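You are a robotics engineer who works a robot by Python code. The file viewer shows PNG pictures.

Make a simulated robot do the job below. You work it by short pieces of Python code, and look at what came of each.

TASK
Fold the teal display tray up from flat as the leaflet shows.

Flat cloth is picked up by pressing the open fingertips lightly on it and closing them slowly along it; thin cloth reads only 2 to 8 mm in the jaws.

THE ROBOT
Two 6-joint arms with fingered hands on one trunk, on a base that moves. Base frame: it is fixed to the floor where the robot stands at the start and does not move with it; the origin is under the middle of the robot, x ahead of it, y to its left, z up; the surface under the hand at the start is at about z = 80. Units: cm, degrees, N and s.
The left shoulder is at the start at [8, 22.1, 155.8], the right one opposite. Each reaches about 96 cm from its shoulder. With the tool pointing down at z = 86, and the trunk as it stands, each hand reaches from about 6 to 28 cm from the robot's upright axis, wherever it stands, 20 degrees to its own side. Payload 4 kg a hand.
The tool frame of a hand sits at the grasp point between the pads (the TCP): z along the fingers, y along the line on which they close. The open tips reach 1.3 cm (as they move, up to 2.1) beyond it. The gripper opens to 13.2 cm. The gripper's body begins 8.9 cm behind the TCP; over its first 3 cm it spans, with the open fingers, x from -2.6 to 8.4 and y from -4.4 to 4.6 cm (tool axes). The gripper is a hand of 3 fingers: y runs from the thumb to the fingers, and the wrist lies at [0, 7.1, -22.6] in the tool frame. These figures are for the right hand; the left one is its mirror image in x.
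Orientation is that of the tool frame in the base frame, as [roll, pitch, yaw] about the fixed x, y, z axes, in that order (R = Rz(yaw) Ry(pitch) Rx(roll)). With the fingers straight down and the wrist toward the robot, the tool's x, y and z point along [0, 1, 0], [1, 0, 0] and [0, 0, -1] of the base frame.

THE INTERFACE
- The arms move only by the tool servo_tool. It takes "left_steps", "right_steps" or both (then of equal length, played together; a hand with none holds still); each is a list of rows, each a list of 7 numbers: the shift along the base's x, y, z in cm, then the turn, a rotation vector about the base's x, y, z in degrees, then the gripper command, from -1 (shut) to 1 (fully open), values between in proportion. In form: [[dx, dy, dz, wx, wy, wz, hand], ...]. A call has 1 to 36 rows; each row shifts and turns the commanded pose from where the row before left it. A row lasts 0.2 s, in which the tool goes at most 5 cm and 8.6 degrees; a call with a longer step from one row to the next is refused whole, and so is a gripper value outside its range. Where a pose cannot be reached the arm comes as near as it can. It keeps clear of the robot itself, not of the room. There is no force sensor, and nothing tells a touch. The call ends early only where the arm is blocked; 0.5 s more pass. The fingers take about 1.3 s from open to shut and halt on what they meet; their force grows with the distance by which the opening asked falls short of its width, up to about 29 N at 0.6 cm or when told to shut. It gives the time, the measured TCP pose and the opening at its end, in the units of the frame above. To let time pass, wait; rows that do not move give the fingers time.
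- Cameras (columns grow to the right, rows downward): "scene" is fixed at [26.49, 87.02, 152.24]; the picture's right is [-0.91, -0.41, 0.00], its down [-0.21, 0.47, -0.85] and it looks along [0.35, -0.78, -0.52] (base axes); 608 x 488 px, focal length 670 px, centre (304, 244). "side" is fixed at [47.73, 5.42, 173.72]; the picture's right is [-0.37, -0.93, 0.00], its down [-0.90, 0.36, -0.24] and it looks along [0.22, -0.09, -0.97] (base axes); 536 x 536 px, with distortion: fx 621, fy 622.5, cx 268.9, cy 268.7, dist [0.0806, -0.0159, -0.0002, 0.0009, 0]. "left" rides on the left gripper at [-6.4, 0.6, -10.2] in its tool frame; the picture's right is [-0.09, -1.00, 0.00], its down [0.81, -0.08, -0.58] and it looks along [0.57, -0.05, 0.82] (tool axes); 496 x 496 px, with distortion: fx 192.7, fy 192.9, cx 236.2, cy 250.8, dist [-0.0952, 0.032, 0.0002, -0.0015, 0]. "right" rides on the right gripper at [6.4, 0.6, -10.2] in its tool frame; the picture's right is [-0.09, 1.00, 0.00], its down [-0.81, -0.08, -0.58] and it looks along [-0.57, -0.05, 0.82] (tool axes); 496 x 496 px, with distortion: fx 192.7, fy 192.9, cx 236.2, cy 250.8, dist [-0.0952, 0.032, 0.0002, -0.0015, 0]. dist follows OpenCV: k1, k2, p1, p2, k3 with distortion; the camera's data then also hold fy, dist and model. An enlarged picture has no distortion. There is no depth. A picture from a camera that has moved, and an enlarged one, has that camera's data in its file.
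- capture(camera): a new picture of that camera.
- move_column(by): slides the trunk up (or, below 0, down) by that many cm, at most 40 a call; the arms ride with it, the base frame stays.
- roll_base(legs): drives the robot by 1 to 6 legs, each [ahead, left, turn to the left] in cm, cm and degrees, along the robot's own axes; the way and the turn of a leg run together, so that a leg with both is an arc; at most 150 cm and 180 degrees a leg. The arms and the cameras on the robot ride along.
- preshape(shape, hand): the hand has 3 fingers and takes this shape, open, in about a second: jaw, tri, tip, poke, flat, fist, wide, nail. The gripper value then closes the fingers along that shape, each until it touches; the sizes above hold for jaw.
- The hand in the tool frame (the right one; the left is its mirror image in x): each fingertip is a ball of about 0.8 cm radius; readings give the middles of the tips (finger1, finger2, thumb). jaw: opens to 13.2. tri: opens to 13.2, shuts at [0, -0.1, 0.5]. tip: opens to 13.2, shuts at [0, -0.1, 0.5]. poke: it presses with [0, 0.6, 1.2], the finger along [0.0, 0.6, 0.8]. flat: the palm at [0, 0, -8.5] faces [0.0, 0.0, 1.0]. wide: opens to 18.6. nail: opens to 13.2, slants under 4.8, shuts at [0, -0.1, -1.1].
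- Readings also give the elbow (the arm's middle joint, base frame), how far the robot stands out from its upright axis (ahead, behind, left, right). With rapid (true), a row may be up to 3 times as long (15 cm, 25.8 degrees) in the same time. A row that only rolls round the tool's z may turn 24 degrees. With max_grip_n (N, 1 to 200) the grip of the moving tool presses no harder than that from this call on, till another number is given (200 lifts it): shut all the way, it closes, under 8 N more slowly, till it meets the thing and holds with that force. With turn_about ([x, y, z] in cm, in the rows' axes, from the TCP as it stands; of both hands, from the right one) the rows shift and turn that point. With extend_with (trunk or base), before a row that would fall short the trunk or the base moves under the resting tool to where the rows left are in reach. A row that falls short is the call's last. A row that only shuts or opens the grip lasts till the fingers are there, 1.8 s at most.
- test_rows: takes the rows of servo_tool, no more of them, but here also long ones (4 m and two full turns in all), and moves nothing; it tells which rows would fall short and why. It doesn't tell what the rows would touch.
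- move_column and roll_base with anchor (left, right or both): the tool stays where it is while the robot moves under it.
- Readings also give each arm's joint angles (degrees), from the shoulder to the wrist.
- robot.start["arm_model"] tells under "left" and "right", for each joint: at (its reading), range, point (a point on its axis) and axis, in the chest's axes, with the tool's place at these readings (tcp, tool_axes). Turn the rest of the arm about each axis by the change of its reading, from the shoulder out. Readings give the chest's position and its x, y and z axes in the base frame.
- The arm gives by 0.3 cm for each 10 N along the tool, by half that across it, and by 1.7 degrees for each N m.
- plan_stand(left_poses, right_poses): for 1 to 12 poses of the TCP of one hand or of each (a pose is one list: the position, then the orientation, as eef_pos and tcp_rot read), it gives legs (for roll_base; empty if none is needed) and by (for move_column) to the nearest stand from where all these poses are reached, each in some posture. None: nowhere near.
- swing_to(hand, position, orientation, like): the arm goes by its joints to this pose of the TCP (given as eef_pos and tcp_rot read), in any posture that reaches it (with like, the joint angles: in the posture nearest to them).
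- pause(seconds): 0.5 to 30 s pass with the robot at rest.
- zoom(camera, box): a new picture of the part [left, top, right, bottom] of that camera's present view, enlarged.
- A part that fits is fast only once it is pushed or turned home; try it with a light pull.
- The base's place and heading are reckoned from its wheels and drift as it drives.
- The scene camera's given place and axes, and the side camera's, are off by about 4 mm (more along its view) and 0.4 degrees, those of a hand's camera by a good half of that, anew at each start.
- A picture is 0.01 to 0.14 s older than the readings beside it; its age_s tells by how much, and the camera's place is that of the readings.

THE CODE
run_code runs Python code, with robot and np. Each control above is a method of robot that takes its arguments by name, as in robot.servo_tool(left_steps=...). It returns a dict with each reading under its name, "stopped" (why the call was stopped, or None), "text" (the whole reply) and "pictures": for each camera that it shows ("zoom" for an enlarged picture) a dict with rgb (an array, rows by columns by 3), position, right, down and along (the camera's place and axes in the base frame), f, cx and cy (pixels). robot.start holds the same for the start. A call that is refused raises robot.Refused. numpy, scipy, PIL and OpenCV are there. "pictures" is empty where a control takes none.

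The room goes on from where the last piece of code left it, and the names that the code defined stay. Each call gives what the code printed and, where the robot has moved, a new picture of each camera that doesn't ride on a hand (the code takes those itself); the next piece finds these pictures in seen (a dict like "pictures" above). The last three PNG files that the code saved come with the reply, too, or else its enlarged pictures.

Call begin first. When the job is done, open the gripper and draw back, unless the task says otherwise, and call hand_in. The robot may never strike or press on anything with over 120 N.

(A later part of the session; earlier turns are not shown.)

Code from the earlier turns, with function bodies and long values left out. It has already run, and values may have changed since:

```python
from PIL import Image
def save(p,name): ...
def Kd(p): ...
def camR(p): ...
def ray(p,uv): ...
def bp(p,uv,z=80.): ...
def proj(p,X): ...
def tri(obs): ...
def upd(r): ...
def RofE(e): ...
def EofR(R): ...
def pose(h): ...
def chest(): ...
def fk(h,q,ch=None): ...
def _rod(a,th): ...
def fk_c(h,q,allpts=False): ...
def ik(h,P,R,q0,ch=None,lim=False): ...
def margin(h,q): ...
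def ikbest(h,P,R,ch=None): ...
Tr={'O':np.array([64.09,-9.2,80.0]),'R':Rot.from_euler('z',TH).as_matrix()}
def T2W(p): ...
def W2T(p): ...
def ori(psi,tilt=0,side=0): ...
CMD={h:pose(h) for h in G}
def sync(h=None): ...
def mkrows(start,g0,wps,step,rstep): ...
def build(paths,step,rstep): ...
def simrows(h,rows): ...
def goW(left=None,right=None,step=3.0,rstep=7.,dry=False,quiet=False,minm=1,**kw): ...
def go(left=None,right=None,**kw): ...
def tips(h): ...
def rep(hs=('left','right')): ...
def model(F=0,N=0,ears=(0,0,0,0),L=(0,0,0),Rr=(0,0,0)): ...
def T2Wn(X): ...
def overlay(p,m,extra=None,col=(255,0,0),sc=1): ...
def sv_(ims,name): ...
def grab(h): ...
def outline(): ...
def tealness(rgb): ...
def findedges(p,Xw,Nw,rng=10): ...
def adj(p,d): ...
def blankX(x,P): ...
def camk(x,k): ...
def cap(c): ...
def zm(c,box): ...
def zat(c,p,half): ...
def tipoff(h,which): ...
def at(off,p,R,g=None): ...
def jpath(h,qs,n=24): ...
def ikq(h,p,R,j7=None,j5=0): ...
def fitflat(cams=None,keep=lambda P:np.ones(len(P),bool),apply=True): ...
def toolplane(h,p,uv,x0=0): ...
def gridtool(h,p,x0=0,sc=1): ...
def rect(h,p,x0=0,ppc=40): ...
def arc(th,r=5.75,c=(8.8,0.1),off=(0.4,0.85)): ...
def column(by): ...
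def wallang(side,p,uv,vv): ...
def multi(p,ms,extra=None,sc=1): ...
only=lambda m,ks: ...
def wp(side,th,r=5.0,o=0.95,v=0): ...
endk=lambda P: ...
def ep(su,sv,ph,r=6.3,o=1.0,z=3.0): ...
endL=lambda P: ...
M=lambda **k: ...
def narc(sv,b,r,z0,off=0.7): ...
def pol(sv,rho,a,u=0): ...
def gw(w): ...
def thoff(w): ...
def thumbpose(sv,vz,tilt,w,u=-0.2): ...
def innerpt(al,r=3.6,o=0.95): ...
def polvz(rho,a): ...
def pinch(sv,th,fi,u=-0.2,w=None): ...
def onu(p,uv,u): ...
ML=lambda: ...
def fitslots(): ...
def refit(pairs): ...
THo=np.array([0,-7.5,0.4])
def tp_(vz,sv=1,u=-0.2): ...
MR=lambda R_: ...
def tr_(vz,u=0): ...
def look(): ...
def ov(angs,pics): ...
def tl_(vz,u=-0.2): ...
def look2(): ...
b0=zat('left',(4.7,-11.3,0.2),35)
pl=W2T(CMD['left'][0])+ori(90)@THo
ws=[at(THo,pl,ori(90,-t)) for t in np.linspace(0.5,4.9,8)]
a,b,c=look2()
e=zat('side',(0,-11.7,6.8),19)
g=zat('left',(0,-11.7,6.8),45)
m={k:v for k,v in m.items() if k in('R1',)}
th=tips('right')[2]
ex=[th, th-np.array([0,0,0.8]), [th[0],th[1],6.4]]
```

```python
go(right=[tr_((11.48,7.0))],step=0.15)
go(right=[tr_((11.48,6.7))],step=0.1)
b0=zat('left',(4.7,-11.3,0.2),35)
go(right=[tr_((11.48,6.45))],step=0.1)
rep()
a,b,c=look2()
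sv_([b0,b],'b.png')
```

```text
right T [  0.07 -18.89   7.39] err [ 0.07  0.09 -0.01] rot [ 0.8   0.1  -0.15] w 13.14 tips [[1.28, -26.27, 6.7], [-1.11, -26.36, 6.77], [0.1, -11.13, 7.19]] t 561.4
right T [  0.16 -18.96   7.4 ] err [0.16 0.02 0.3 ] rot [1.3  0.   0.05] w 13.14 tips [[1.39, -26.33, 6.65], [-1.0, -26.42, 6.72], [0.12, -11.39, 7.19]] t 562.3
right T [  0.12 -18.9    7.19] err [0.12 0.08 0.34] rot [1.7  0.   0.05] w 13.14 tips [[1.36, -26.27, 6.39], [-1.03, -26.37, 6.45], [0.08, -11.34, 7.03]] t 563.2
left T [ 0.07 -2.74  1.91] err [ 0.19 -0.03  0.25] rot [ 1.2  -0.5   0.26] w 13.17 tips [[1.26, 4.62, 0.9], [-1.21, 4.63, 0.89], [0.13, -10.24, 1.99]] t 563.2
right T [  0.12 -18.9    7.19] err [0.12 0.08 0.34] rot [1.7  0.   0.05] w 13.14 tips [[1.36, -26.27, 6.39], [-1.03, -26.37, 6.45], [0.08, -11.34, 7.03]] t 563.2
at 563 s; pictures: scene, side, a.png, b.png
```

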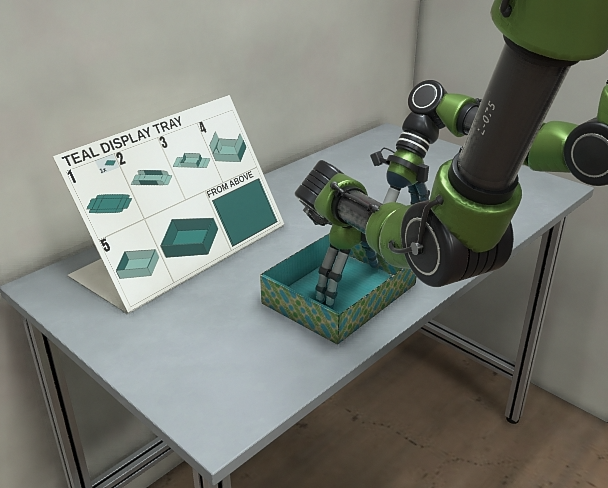

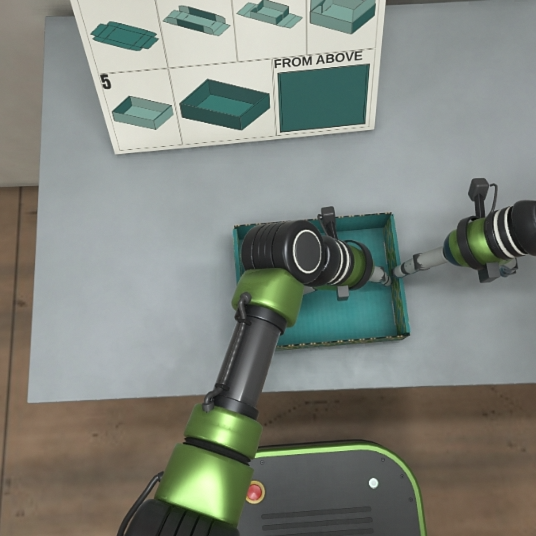

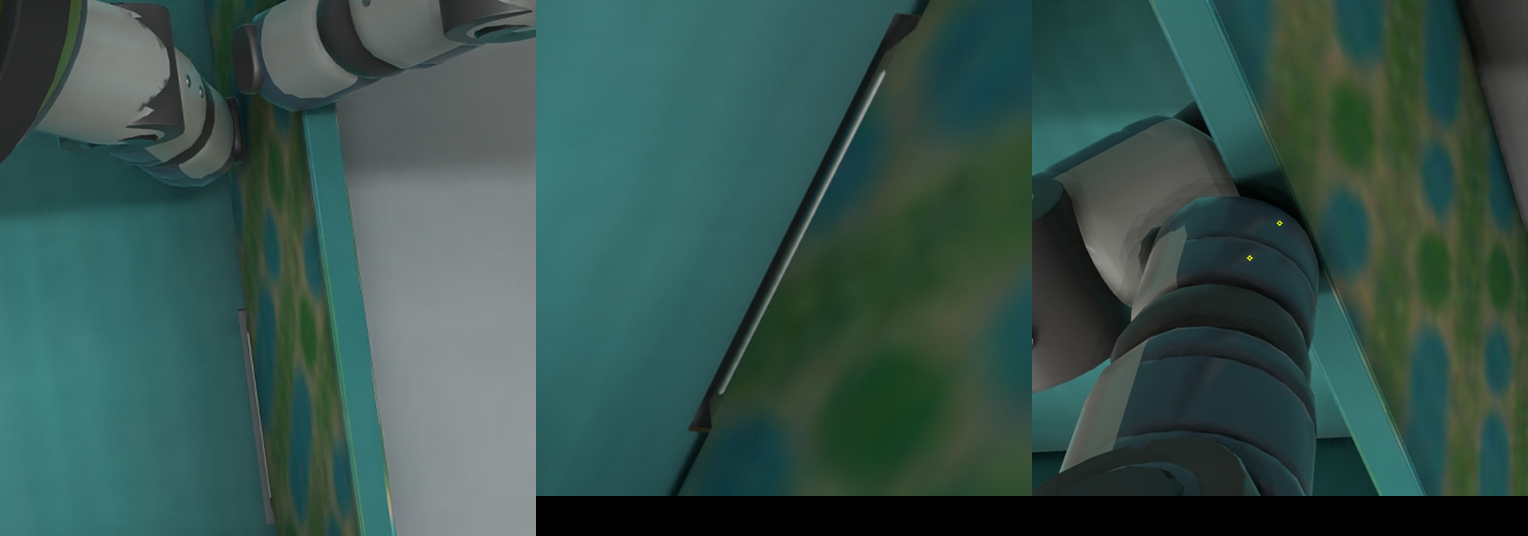

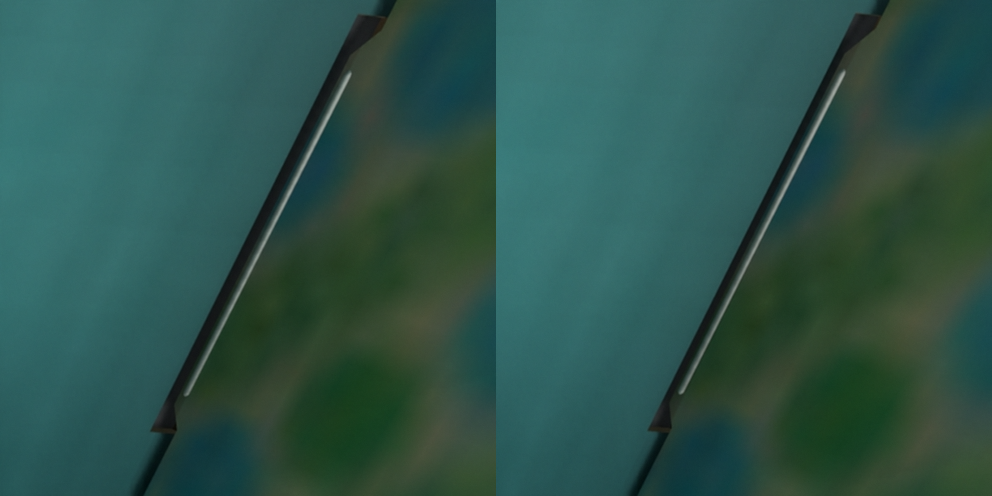

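```python
go(right=[tr_((11.55,6.2))],step=0.1)
b0=zat('left',(4.7,-11.3,0.2),35)
go(right=[tr_((11.6,5.95))],step=0.1)
rep()
a,b,c=look2()
sv_([b0,b],'b.png')
```

```text
right T [  0.15 -18.95   7.14] err [0.15 0.1  0.54] rot [ 2.   -0.1   0.05] w 13.14 tips [[1.38, -26.31, 6.3], [-1.01, -26.41, 6.36], [0.11, -11.38, 7.02]] t 564.5
right T [  0.1  -18.81   7.03] err [0.1  0.29 0.68] rot [ 2.5  -0.1   0.16] w 13.1 tips [[1.35, -26.16, 6.13], [-1.04, -26.26, 6.19], [0.05, -11.24, 6.98]] t 565.7
left T [ 0.05 -2.76  1.93] err [ 0.17 -0.05  0.27] rot [ 1.4  -0.5   0.06] w 12.99 tips [[1.26, 4.6, 0.95], [-1.22, 4.61, 0.87], [0.09, -10.26, 1.98]] t 565.7
right T [  0.1  -18.81   7.03] err [0.1  0.29 0.68] rot [ 2.5  -0.1   0.16] w 13.1 tips [[1.35, -26.16, 6.13], [-1.04, -26.26, 6.19], [0.05, -11.24, 6.98]] t 565.7
at 566 s; pictures: scene, side, a.png, b.png
```

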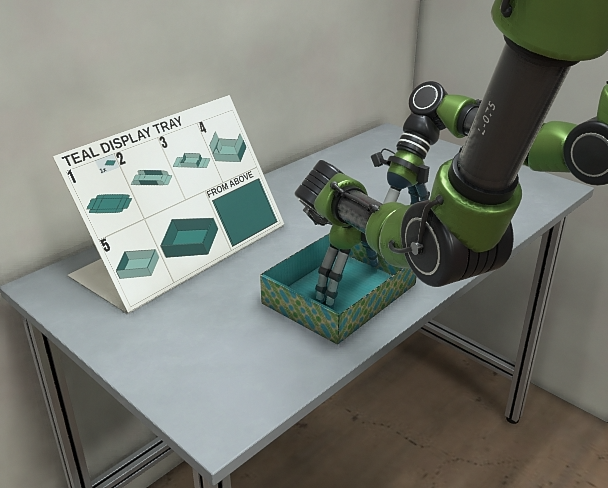

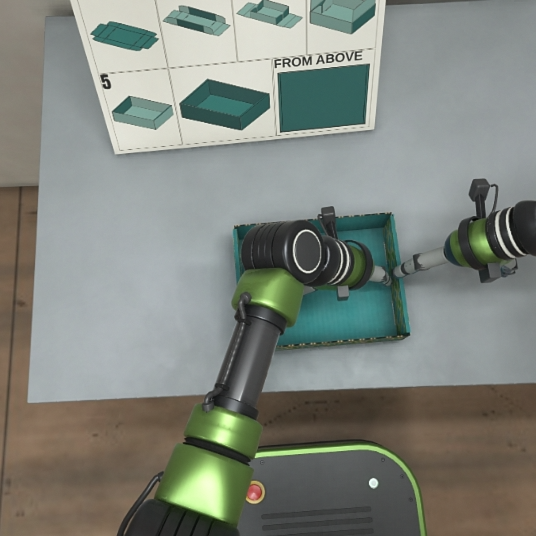

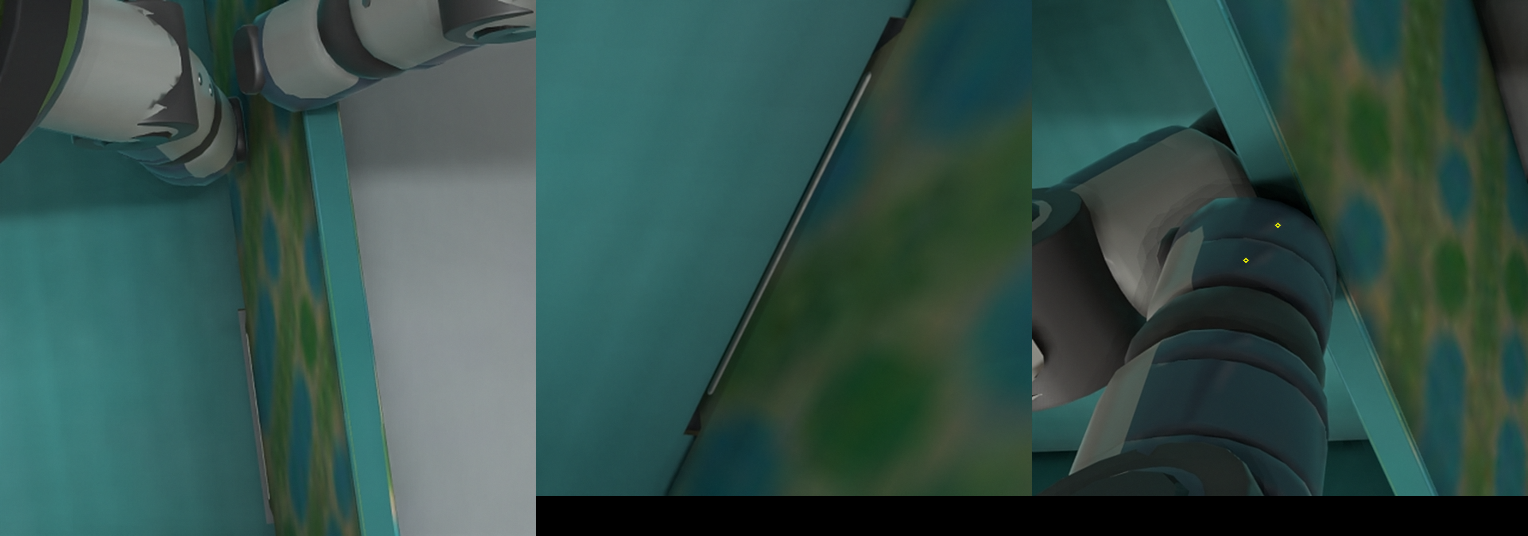

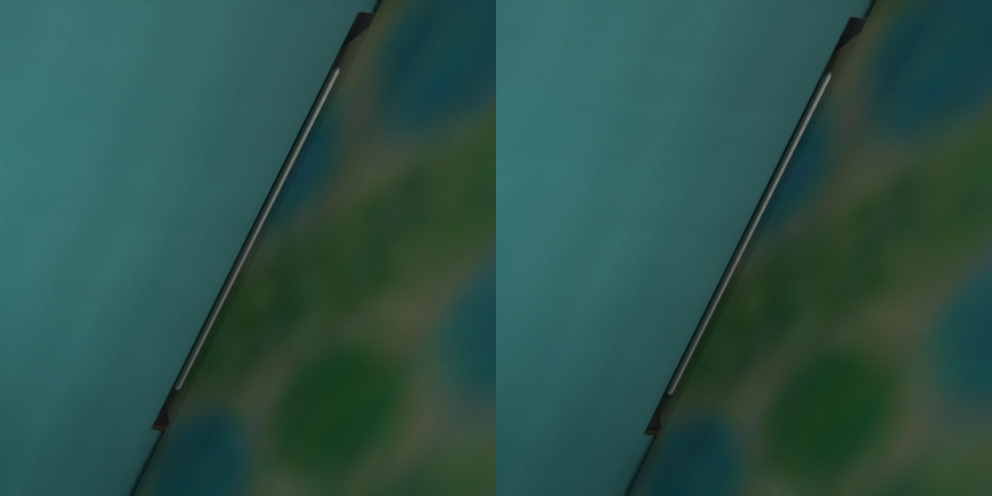

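```python
go(right=[tr_((11.48,5.85))],step=0.06)
robot.pause(seconds=3)
b0=zat('left',(4.7,-11.3,0.2),35)
ws=[at(THo,pl,ori(90,-t)) for t in np.linspace(4.2,2.0,4)]+[at(THo,pl+np.array([0,1.0,0]),ori(90,-1))]
go(left=ws,step=0.15,rstep=0.7)
rep()
a,b,c=look2()
sv_([b0,b],'b.png')
```

```text
right T [  0.15 -18.74   6.94] err [0.15 0.24 0.69] rot [ 2.7  -0.1   0.06] w 13.06 tips [[1.39, -26.09, 6.01], [-1.0, -26.19, 6.07], [0.12, -11.19, 6.91]] t 566.9
left T [-0.14 -1.74  2.21] err [-0.02 -0.03  0.04] rot [-0.2  -0.3   0.15] w 13.2 tips [[1.04, 5.7, 1.38], [-1.4, 5.59, 1.5], [-0.18, -9.27, 1.95]] t 573.2
left T [-0.14 -1.74  2.21] err [-0.02 -0.03  0.04] rot [-0.2  -0.3   0.15] w 13.2 tips [[1.04, 5.7, 1.38], [-1.4, 5.59, 1.5], [-0.18, -9.27, 1.95]] t 573.2
right T [  0.01 -18.93   6.21] err [ 0.01  0.05 -0.04] rot [ 0.2   0.2  -0.15] w 13.15 tips [[1.22, -26.32, 5.6], [-1.17, -26.4, 5.67], [-0.02, -11.53, 5.83]] t 573.2
at 573 s; pictures: scene, side, a.png, b.png
```

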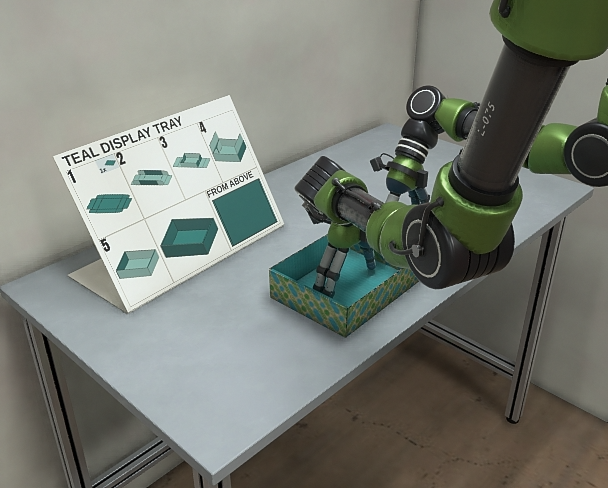

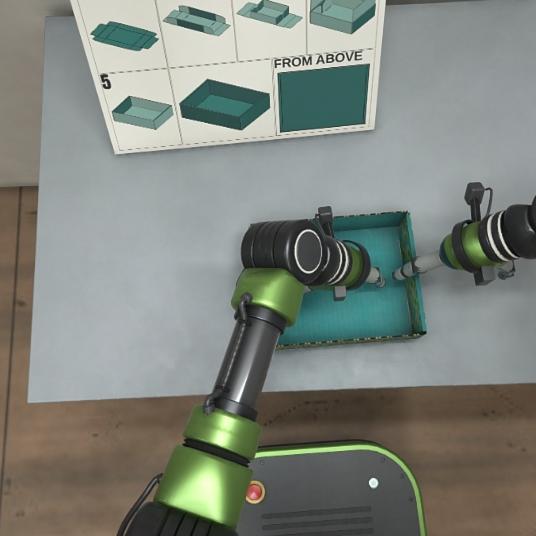

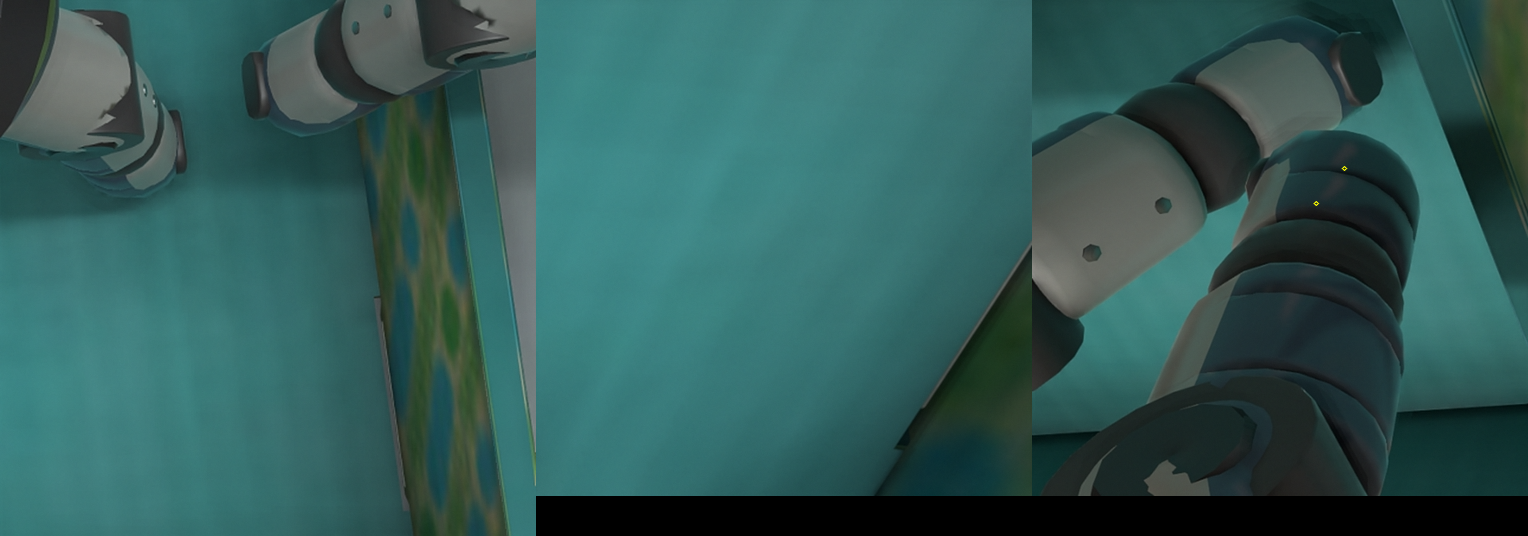

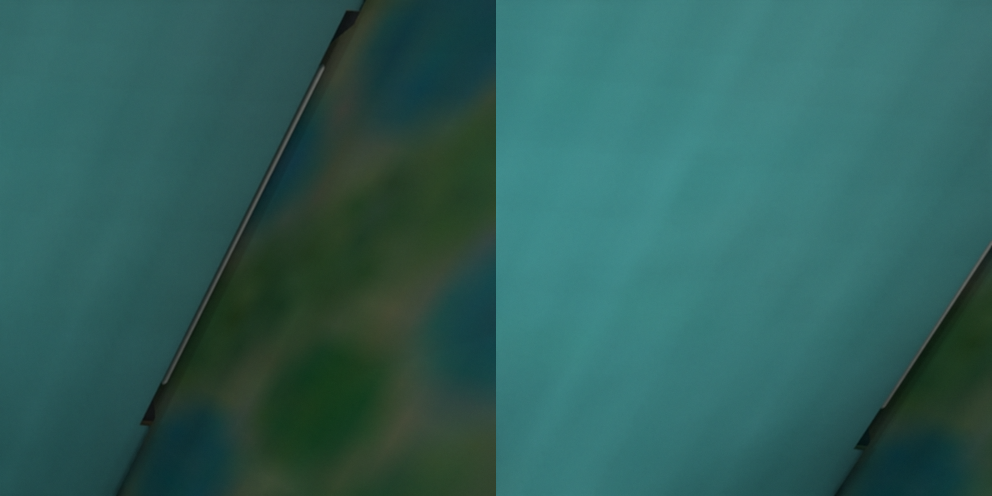

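```python
go(right=[tr_((11.48,10.5))],step=0.8)
Tr['O']=T2W([0,-2.2,0])
go(left=[([-0.2,0.3,5.0],ori(90),None),([-0.2,0.3,10.5],ori(90),None)],step=1.0)
go(right=[([0,-24,13],None,None)],left=[([0,22,13],None,None)],step=2.5)
robot.pause(seconds=2)
e=zat('side',(0,0,3),120); h=zat('scene',(0,0,3),110)
sv_([e,h],'a.png')
sv_([overlay(x,MR((90,90,90))) for x in (e,h)],'b.png')
```

```text
right T [  0.07 -18.96  10.75] err [ 0.07  0.02 -0.15] rot [ 0.2   0.2  -0.05] w 13.1 tips [[1.29, -26.35, 10.14], [-1.1, -26.44, 10.21], [0.07, -11.37, 10.37]] t 574.8
left T [-0.03  0.19 10.46] err [ 0.17 -0.11 -0.04] rot [-0.1  -0.3   0.05] w 13.2 tips [[1.15, 7.64, 9.77], [-1.29, 7.54, 9.89], [-0.09, -7.33, 10.06]] t 577.1
left T [ 0.04 22.01 12.94] err [ 0.04  0.01 -0.06] rot [ 0.1  -0.3   0.05] w 13.19 tips [[1.22, 29.47, 12.28], [-1.22, 29.36, 12.39], [-0.01, 14.49, 12.51]] t 579.5
right T [ -0.   -23.96  12.92] err [-0.    0.04 -0.08] rot [ 0.3   0.1  -0.15] w 13.1 tips [[1.21, -31.35, 12.3], [-1.18, -31.43, 12.37], [0.02, -16.37, 12.56]] t 579.5
at 582 s; pictures: scene, side, a.png, b.png
```

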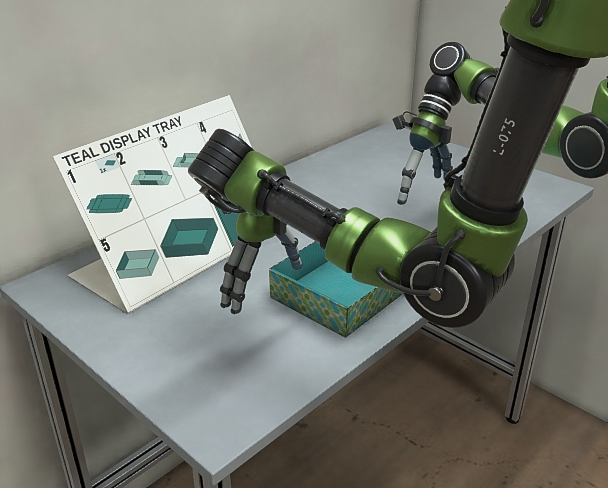

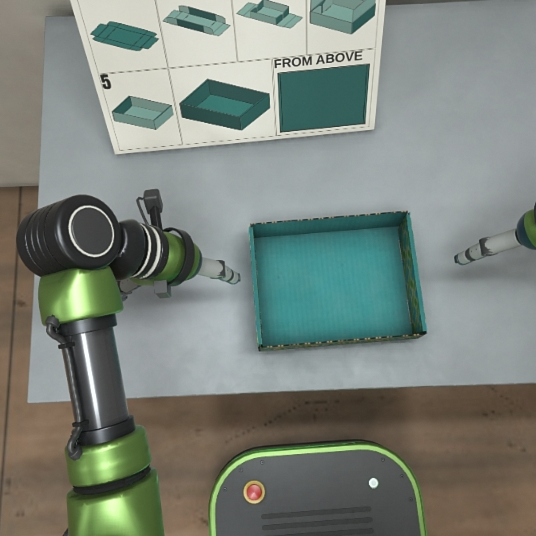

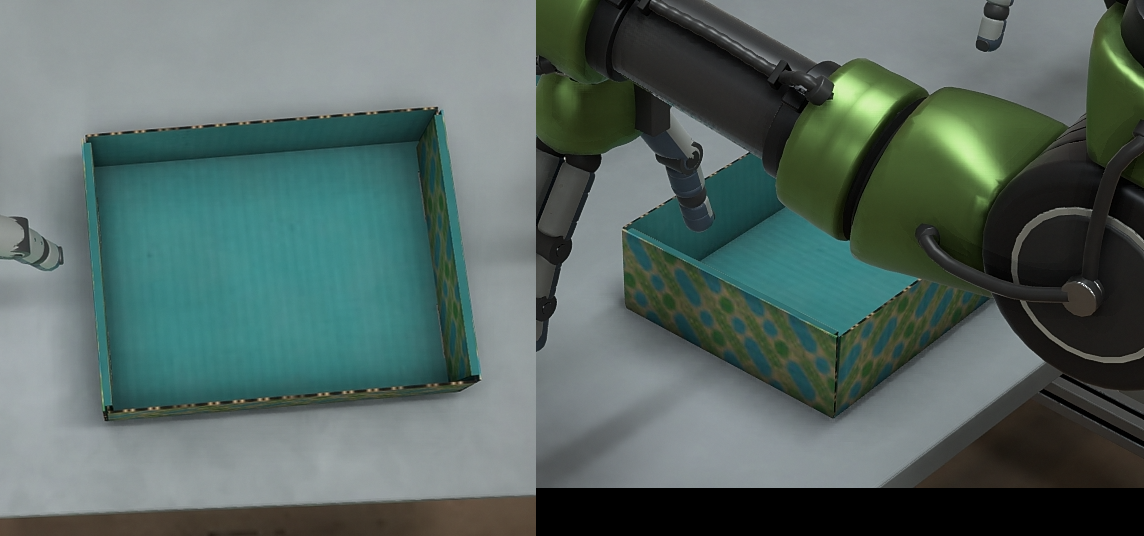

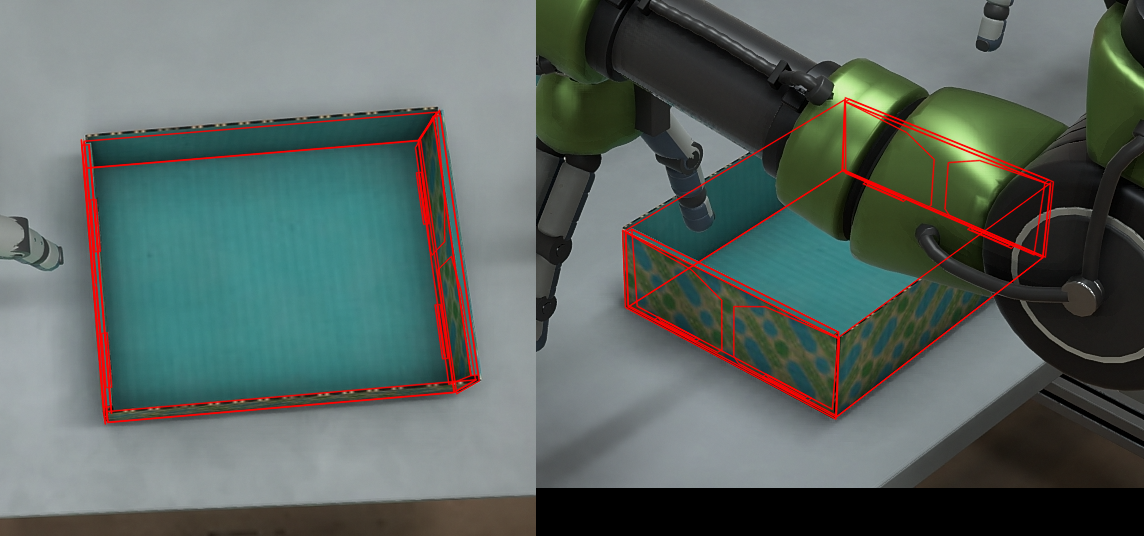

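```python
cs=[zat('side',(su*8.6,sv*11.6,5.0),19) for su in(1,-1) for sv in(1,-1)]
m=MR((90,90,90))
def grid(ims,name):
    ims=[i['rgb'] if isinstance(i,dict) else i for i in ims]
    Image.fromarray(np.vstack([np.hstack(ims[:2]),np.hstack(ims[2:])])).save(name)
grid(cs,'a.png'); grid([overlay(x,m) for x in cs],'b.png')
ts=[zat('side',(su*4.7,sv*11.3,0.2),19) for su in(1,-1) for sv in(1,-1)]
grid(ts,'c.png')
```

```text
at 582 s; pictures: a.png, b.png, c.png
```

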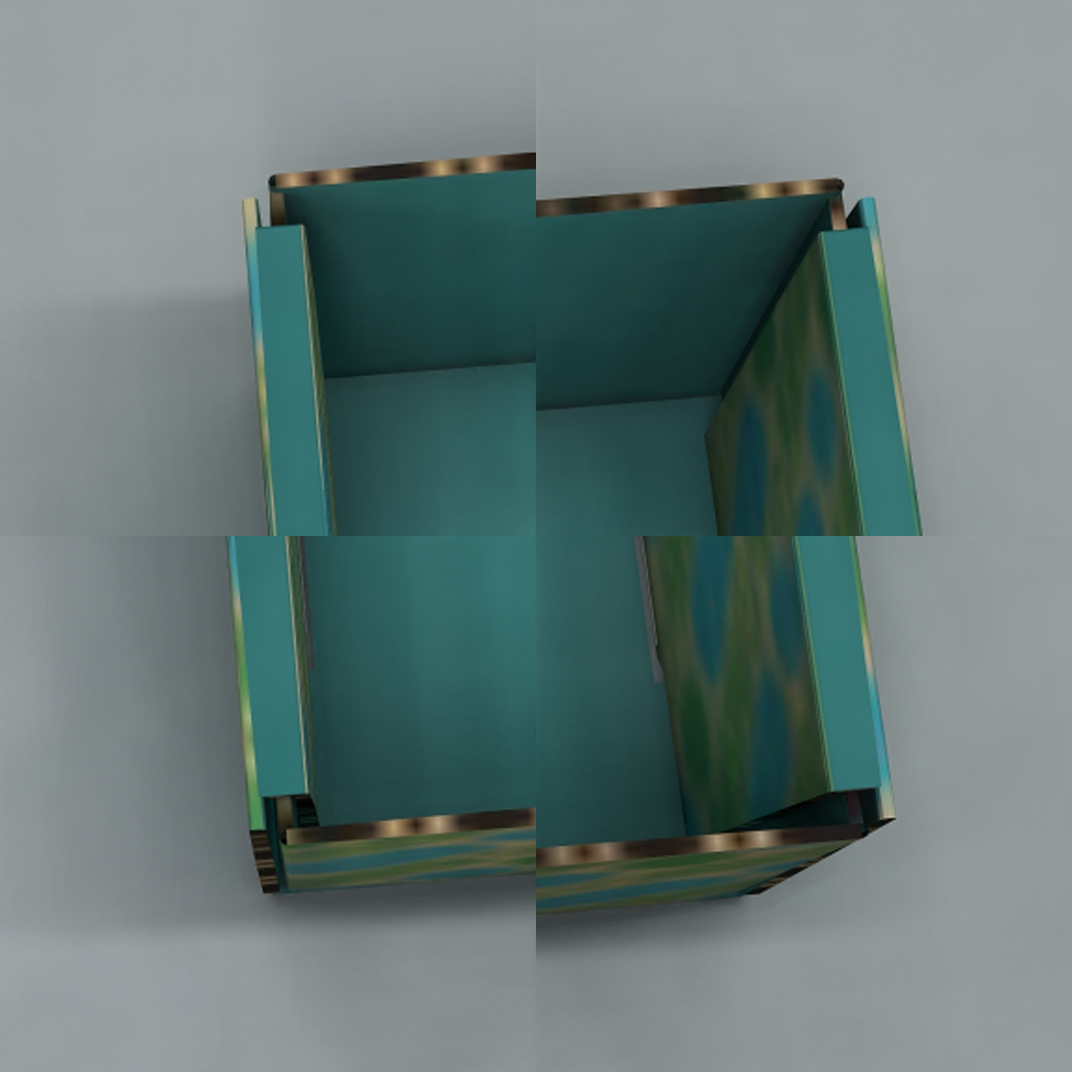

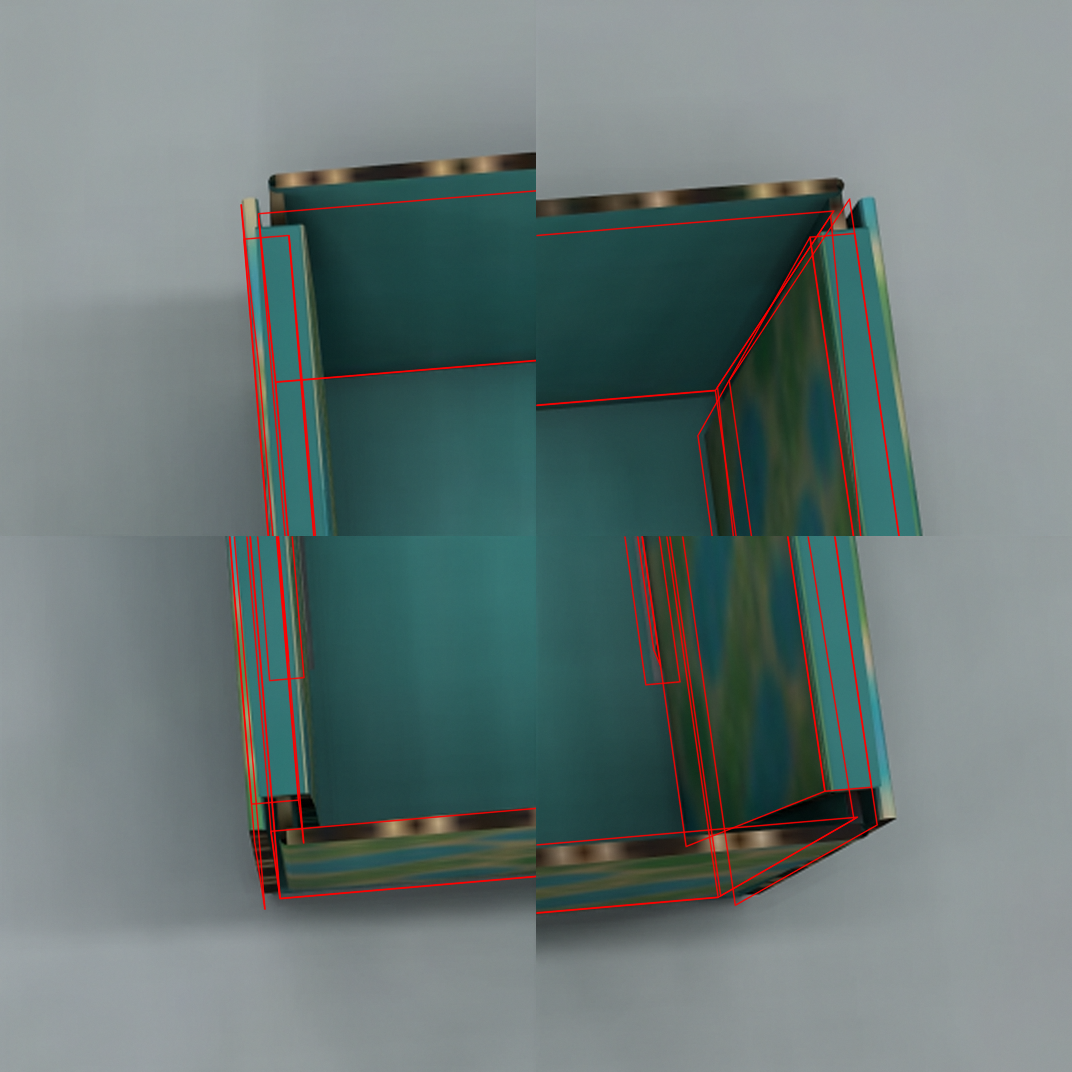

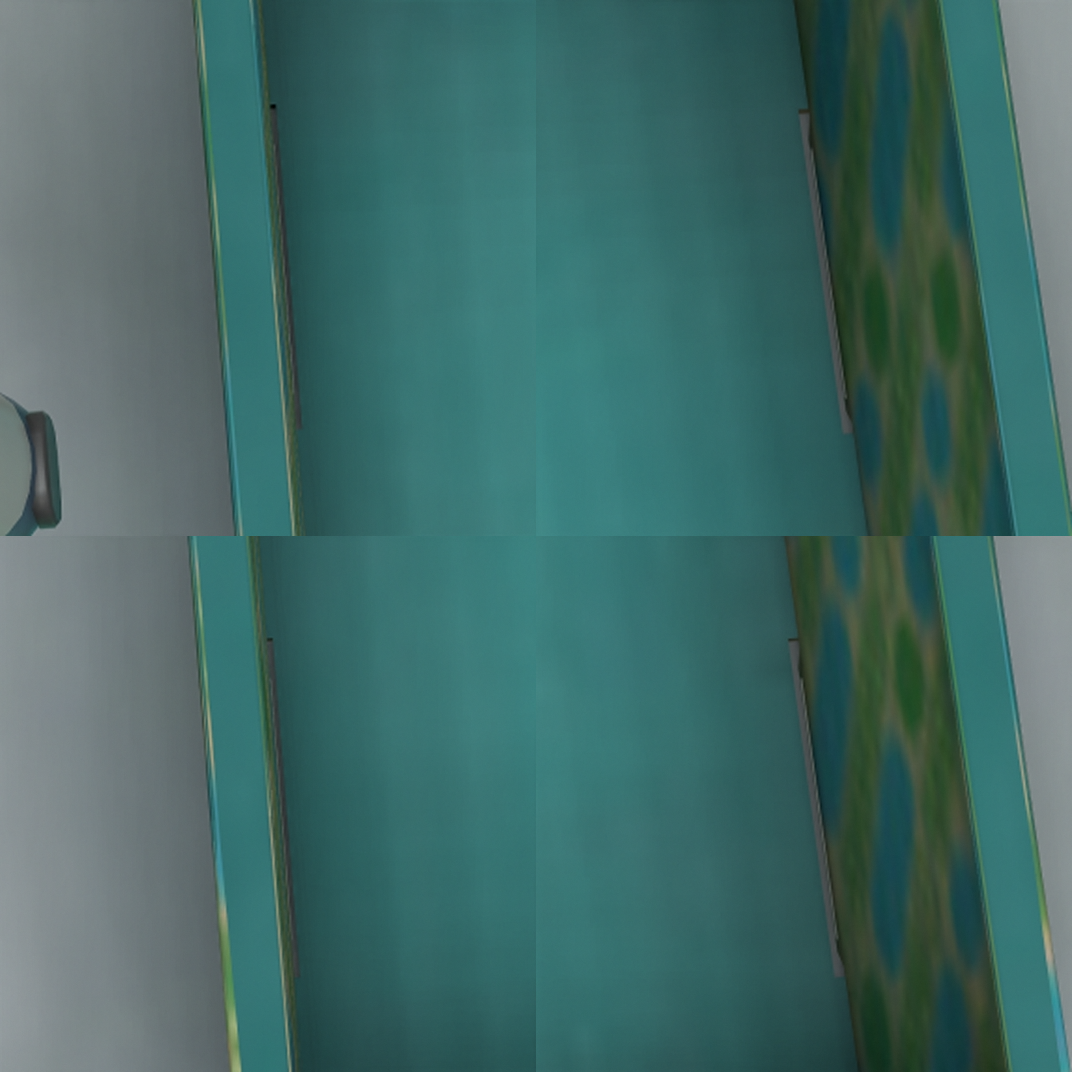

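```python
Tr['O']=T2W([0.03,-0.08,0])
go(left=[([0,3.5,12],ori(90),gw(5))],step=2.5)
go(left=[([0,3.5,3.0],None,None)],step=1.5)
go(left=[([0,3.5,1.15],None,None)],step=0.3)
pw=lambda u,z: at(THo,[u,-5.0,z],ori(-90))
go(right=[pw(11.3,12),pw(11.3,5.4)],step=1.5)
go(right=[pw(10.2,5.4)],step=0.2)
a=zat('side',(8.6,-11.6,5.0),19); c=zat('right',(9,-5,5.5),60)
sv_([a,c],'a.png')
```

```text
left T [ 0.1   3.29 12.01] err [ 0.1  -0.21  0.01] rot [ 0.2  -0.3   0.05] w 4.98 tips [[1.33, 6.59, 11.5], [-1.1, 6.57, 11.54], [0.18, -0.09, 11.57]] t 583.8
left T [0.07 3.43 2.89] err [ 0.07 -0.07 -0.11] rot [ 0.2  -0.2   0.05] w 5.02 tips [[1.3, 6.72, 2.38], [-1.13, 6.71, 2.42], [0.14, 0.05, 2.45]] t 585.4
left T [0.21 3.37 1.56] err [ 0.21 -0.13  0.41] rot [ 0.2  -0.4  -0.05] w 5.09 tips [[1.45, 6.66, 1.06], [-0.93, 6.77, 1.06], [0.15, 0.02, 1.14]] t 587.3
right T [ 11.47 -12.4    5.78] err [ 0.17  0.1  -0.02] rot [0.2  0.3  0.05] w 13.1 tips [[12.7, -19.78, 5.16], [10.31, -19.88, 5.25], [11.46, -4.81, 5.4]] t 591.0
right T [ 10.34 -12.41   5.67] err [ 0.14  0.09 -0.13] rot [ 0.1  -0.   -0.15] w 13.1 tips [[11.55, -19.8, 5.07], [9.16, -19.89, 5.14], [10.36, -4.82, 5.28]] t 592.4
at 592 s; pictures: scene, side, a.png
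```

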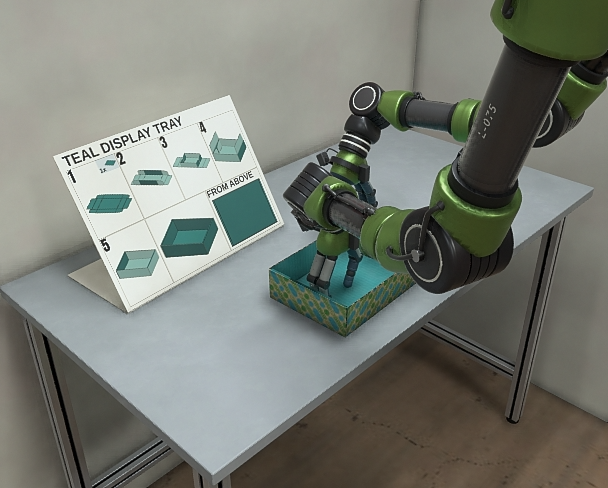

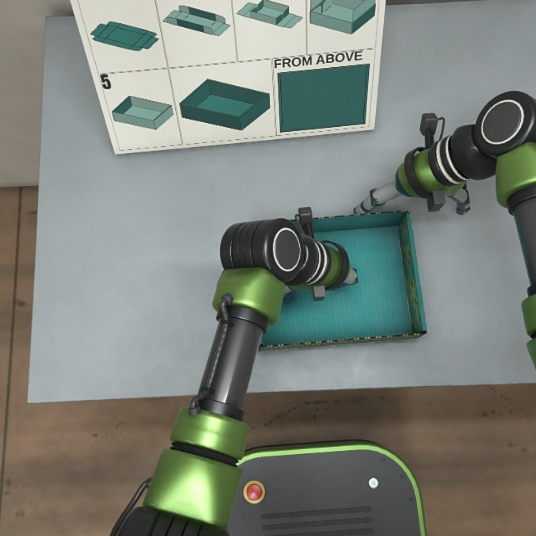

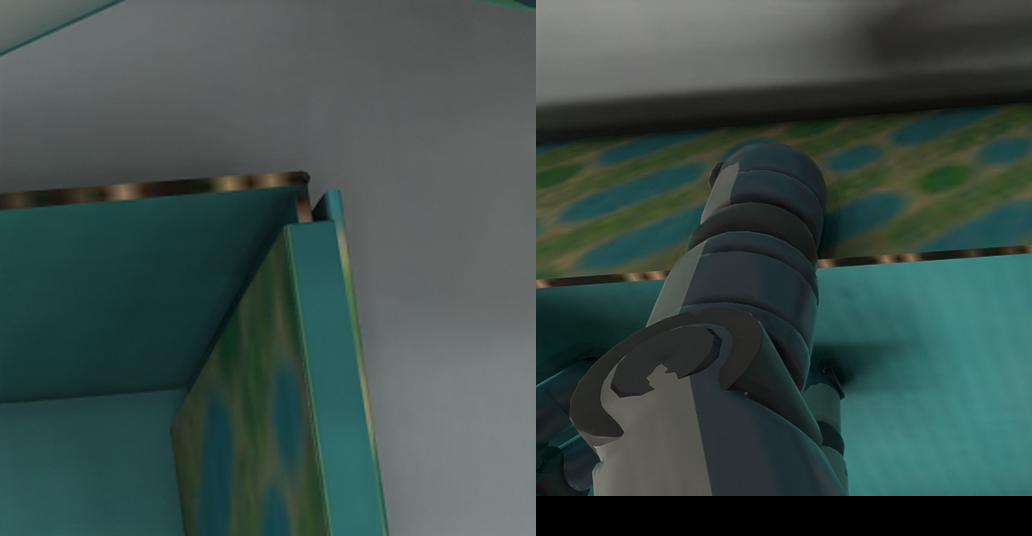

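```python
go(right=[pw(9.8,5.4)],step=0.1)
a1=zat('side',(8.6,-11.6,5.0),19)
go(right=[pw(9.6,5.4)],step=0.1)
a2=zat('side',(8.6,-11.6,5.0),19)
rep()
sv_([a,a1,a2],'a.png')
```

```text
right T [ 10.02 -12.36   5.72] err [ 0.22  0.14 -0.08] rot [ 0.1   0.1  -0.55] w 13.14 tips [[11.18, -19.76, 5.12], [8.79, -19.83, 5.2], [10.1, -4.77, 5.33]] t 593.6
right T [  9.73 -12.45   5.75] err [ 0.13  0.05 -0.05] rot [ 0.1   0.1  -0.65] w 13.14 tips [[10.87, -19.85, 5.15], [8.48, -19.92, 5.23], [9.81, -4.86, 5.36]] t 594.4
left T [0.28 3.37 1.68] err [ 0.28 -0.13  0.53] rot [ 0.3  -0.2  -0.05] w 5.0 tips [[1.51, 6.66, 1.18], [-0.93, 6.71, 1.24], [0.28, -0.0, 1.24]] t 594.4
right T [  9.73 -12.45   5.75] err [ 0.13  0.05 -0.05] rot [ 0.1   0.1  -0.65] w 13.14 tips [[10.87, -19.85, 5.15], [8.48, -19.92, 5.23], [9.81, -4.86, 5.36]] t 594.4
at 594 s; pictures: scene, side, a.png
```

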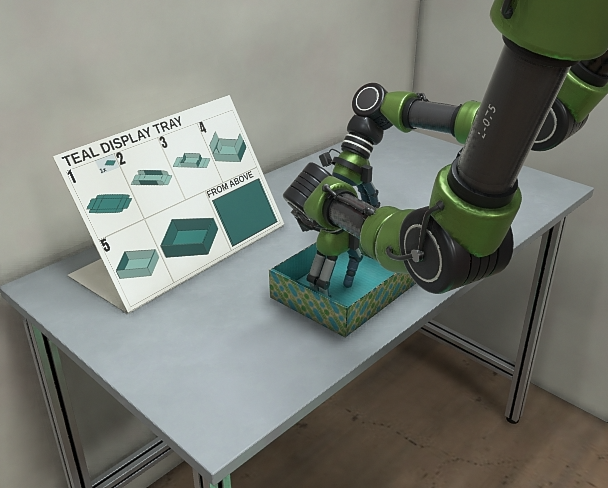

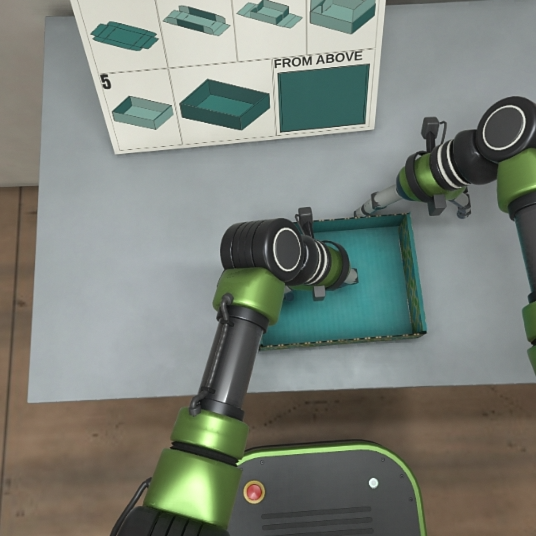

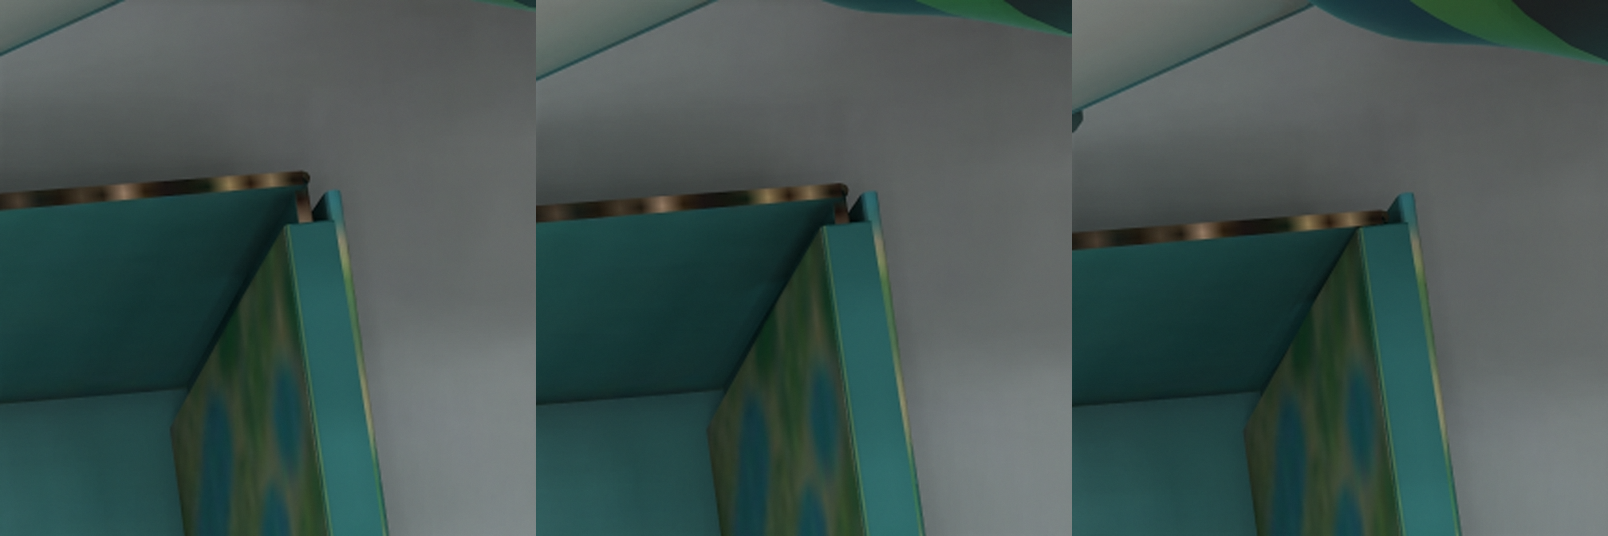

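```python
go(right=[pw(10.6,5.4)],step=0.15)
go(right=[pw(11.3,5.4),pw(11.3,12)],step=1.5)
go(right=[([0,-24,13],None,None)],step=2.5)
go(left=[([0,3.5,2.6],None,None)],step=0.4)
go(left=[([0,3.5,12],None,None)],step=1.5)
go(left=[([0,22,13],None,1.0)],step=2.5)
robot.pause(seconds=5)
cs=[zat('side',(su*8.6,sv*11.6,5.0),19) for su in(1,-1) for sv in(1,-1)]
grid(cs,'a.png')
ts=[zat('side',(su*4.7,sv*11.3,0.2),19) for su in(1,-1) for sv in(1,-1)]
grid(ts,'c.png')
```

```text
right T [ 10.61 -12.44   5.68] err [ 0.01  0.06 -0.12] rot [ 0.2   0.2  -0.05] w 13.1 tips [[11.83, -19.83, 5.07], [9.44, -19.92, 5.14], [10.62, -4.85, 5.3]] t 596.2
right T [ 11.24 -12.25  12.19] err [-0.06  0.25 -0.21] rot [ 0.2   0.2  -0.05] w 13.1 tips [[12.47, -19.64, 11.58], [10.08, -19.73, 11.65], [11.25, -4.66, 11.81]] t 597.7
right T [  0.05 -23.95  12.97] err [ 0.05  0.05 -0.03] rot [ 0.3  -0.   -0.05] w 13.1 tips [[1.27, -31.34, 12.35], [-1.12, -31.42, 12.42], [0.06, -16.36, 12.61]] t 599.6
left T [0.14 3.45 2.66] err [ 0.14 -0.05  0.06] rot [ 0.1  -0.3   0.05] w 4.96 tips [[1.34, 6.75, 2.22], [-1.07, 6.79, 2.21], [0.21, 0.04, 2.21]] t 600.7
left T [ 0.21  3.38 12.09] err [ 0.21 -0.12  0.09] rot [ 0.1  -0.3   0.05] w 4.96 tips [[1.41, 6.68, 11.65], [-1.0, 6.72, 11.64], [0.29, -0.03, 11.64]] t 602.5
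left T [ 0.18 21.91 12.88] err [ 0.18 -0.09 -0.12] rot [-0.   -0.3  -0.05] w 13.15 tips [[1.4, 29.25, 12.4], [-1.05, 29.35, 12.33], [0.18, 14.4, 12.5]] t 604.6
at 610 s; pictures: scene, side, a.png, c.png
```

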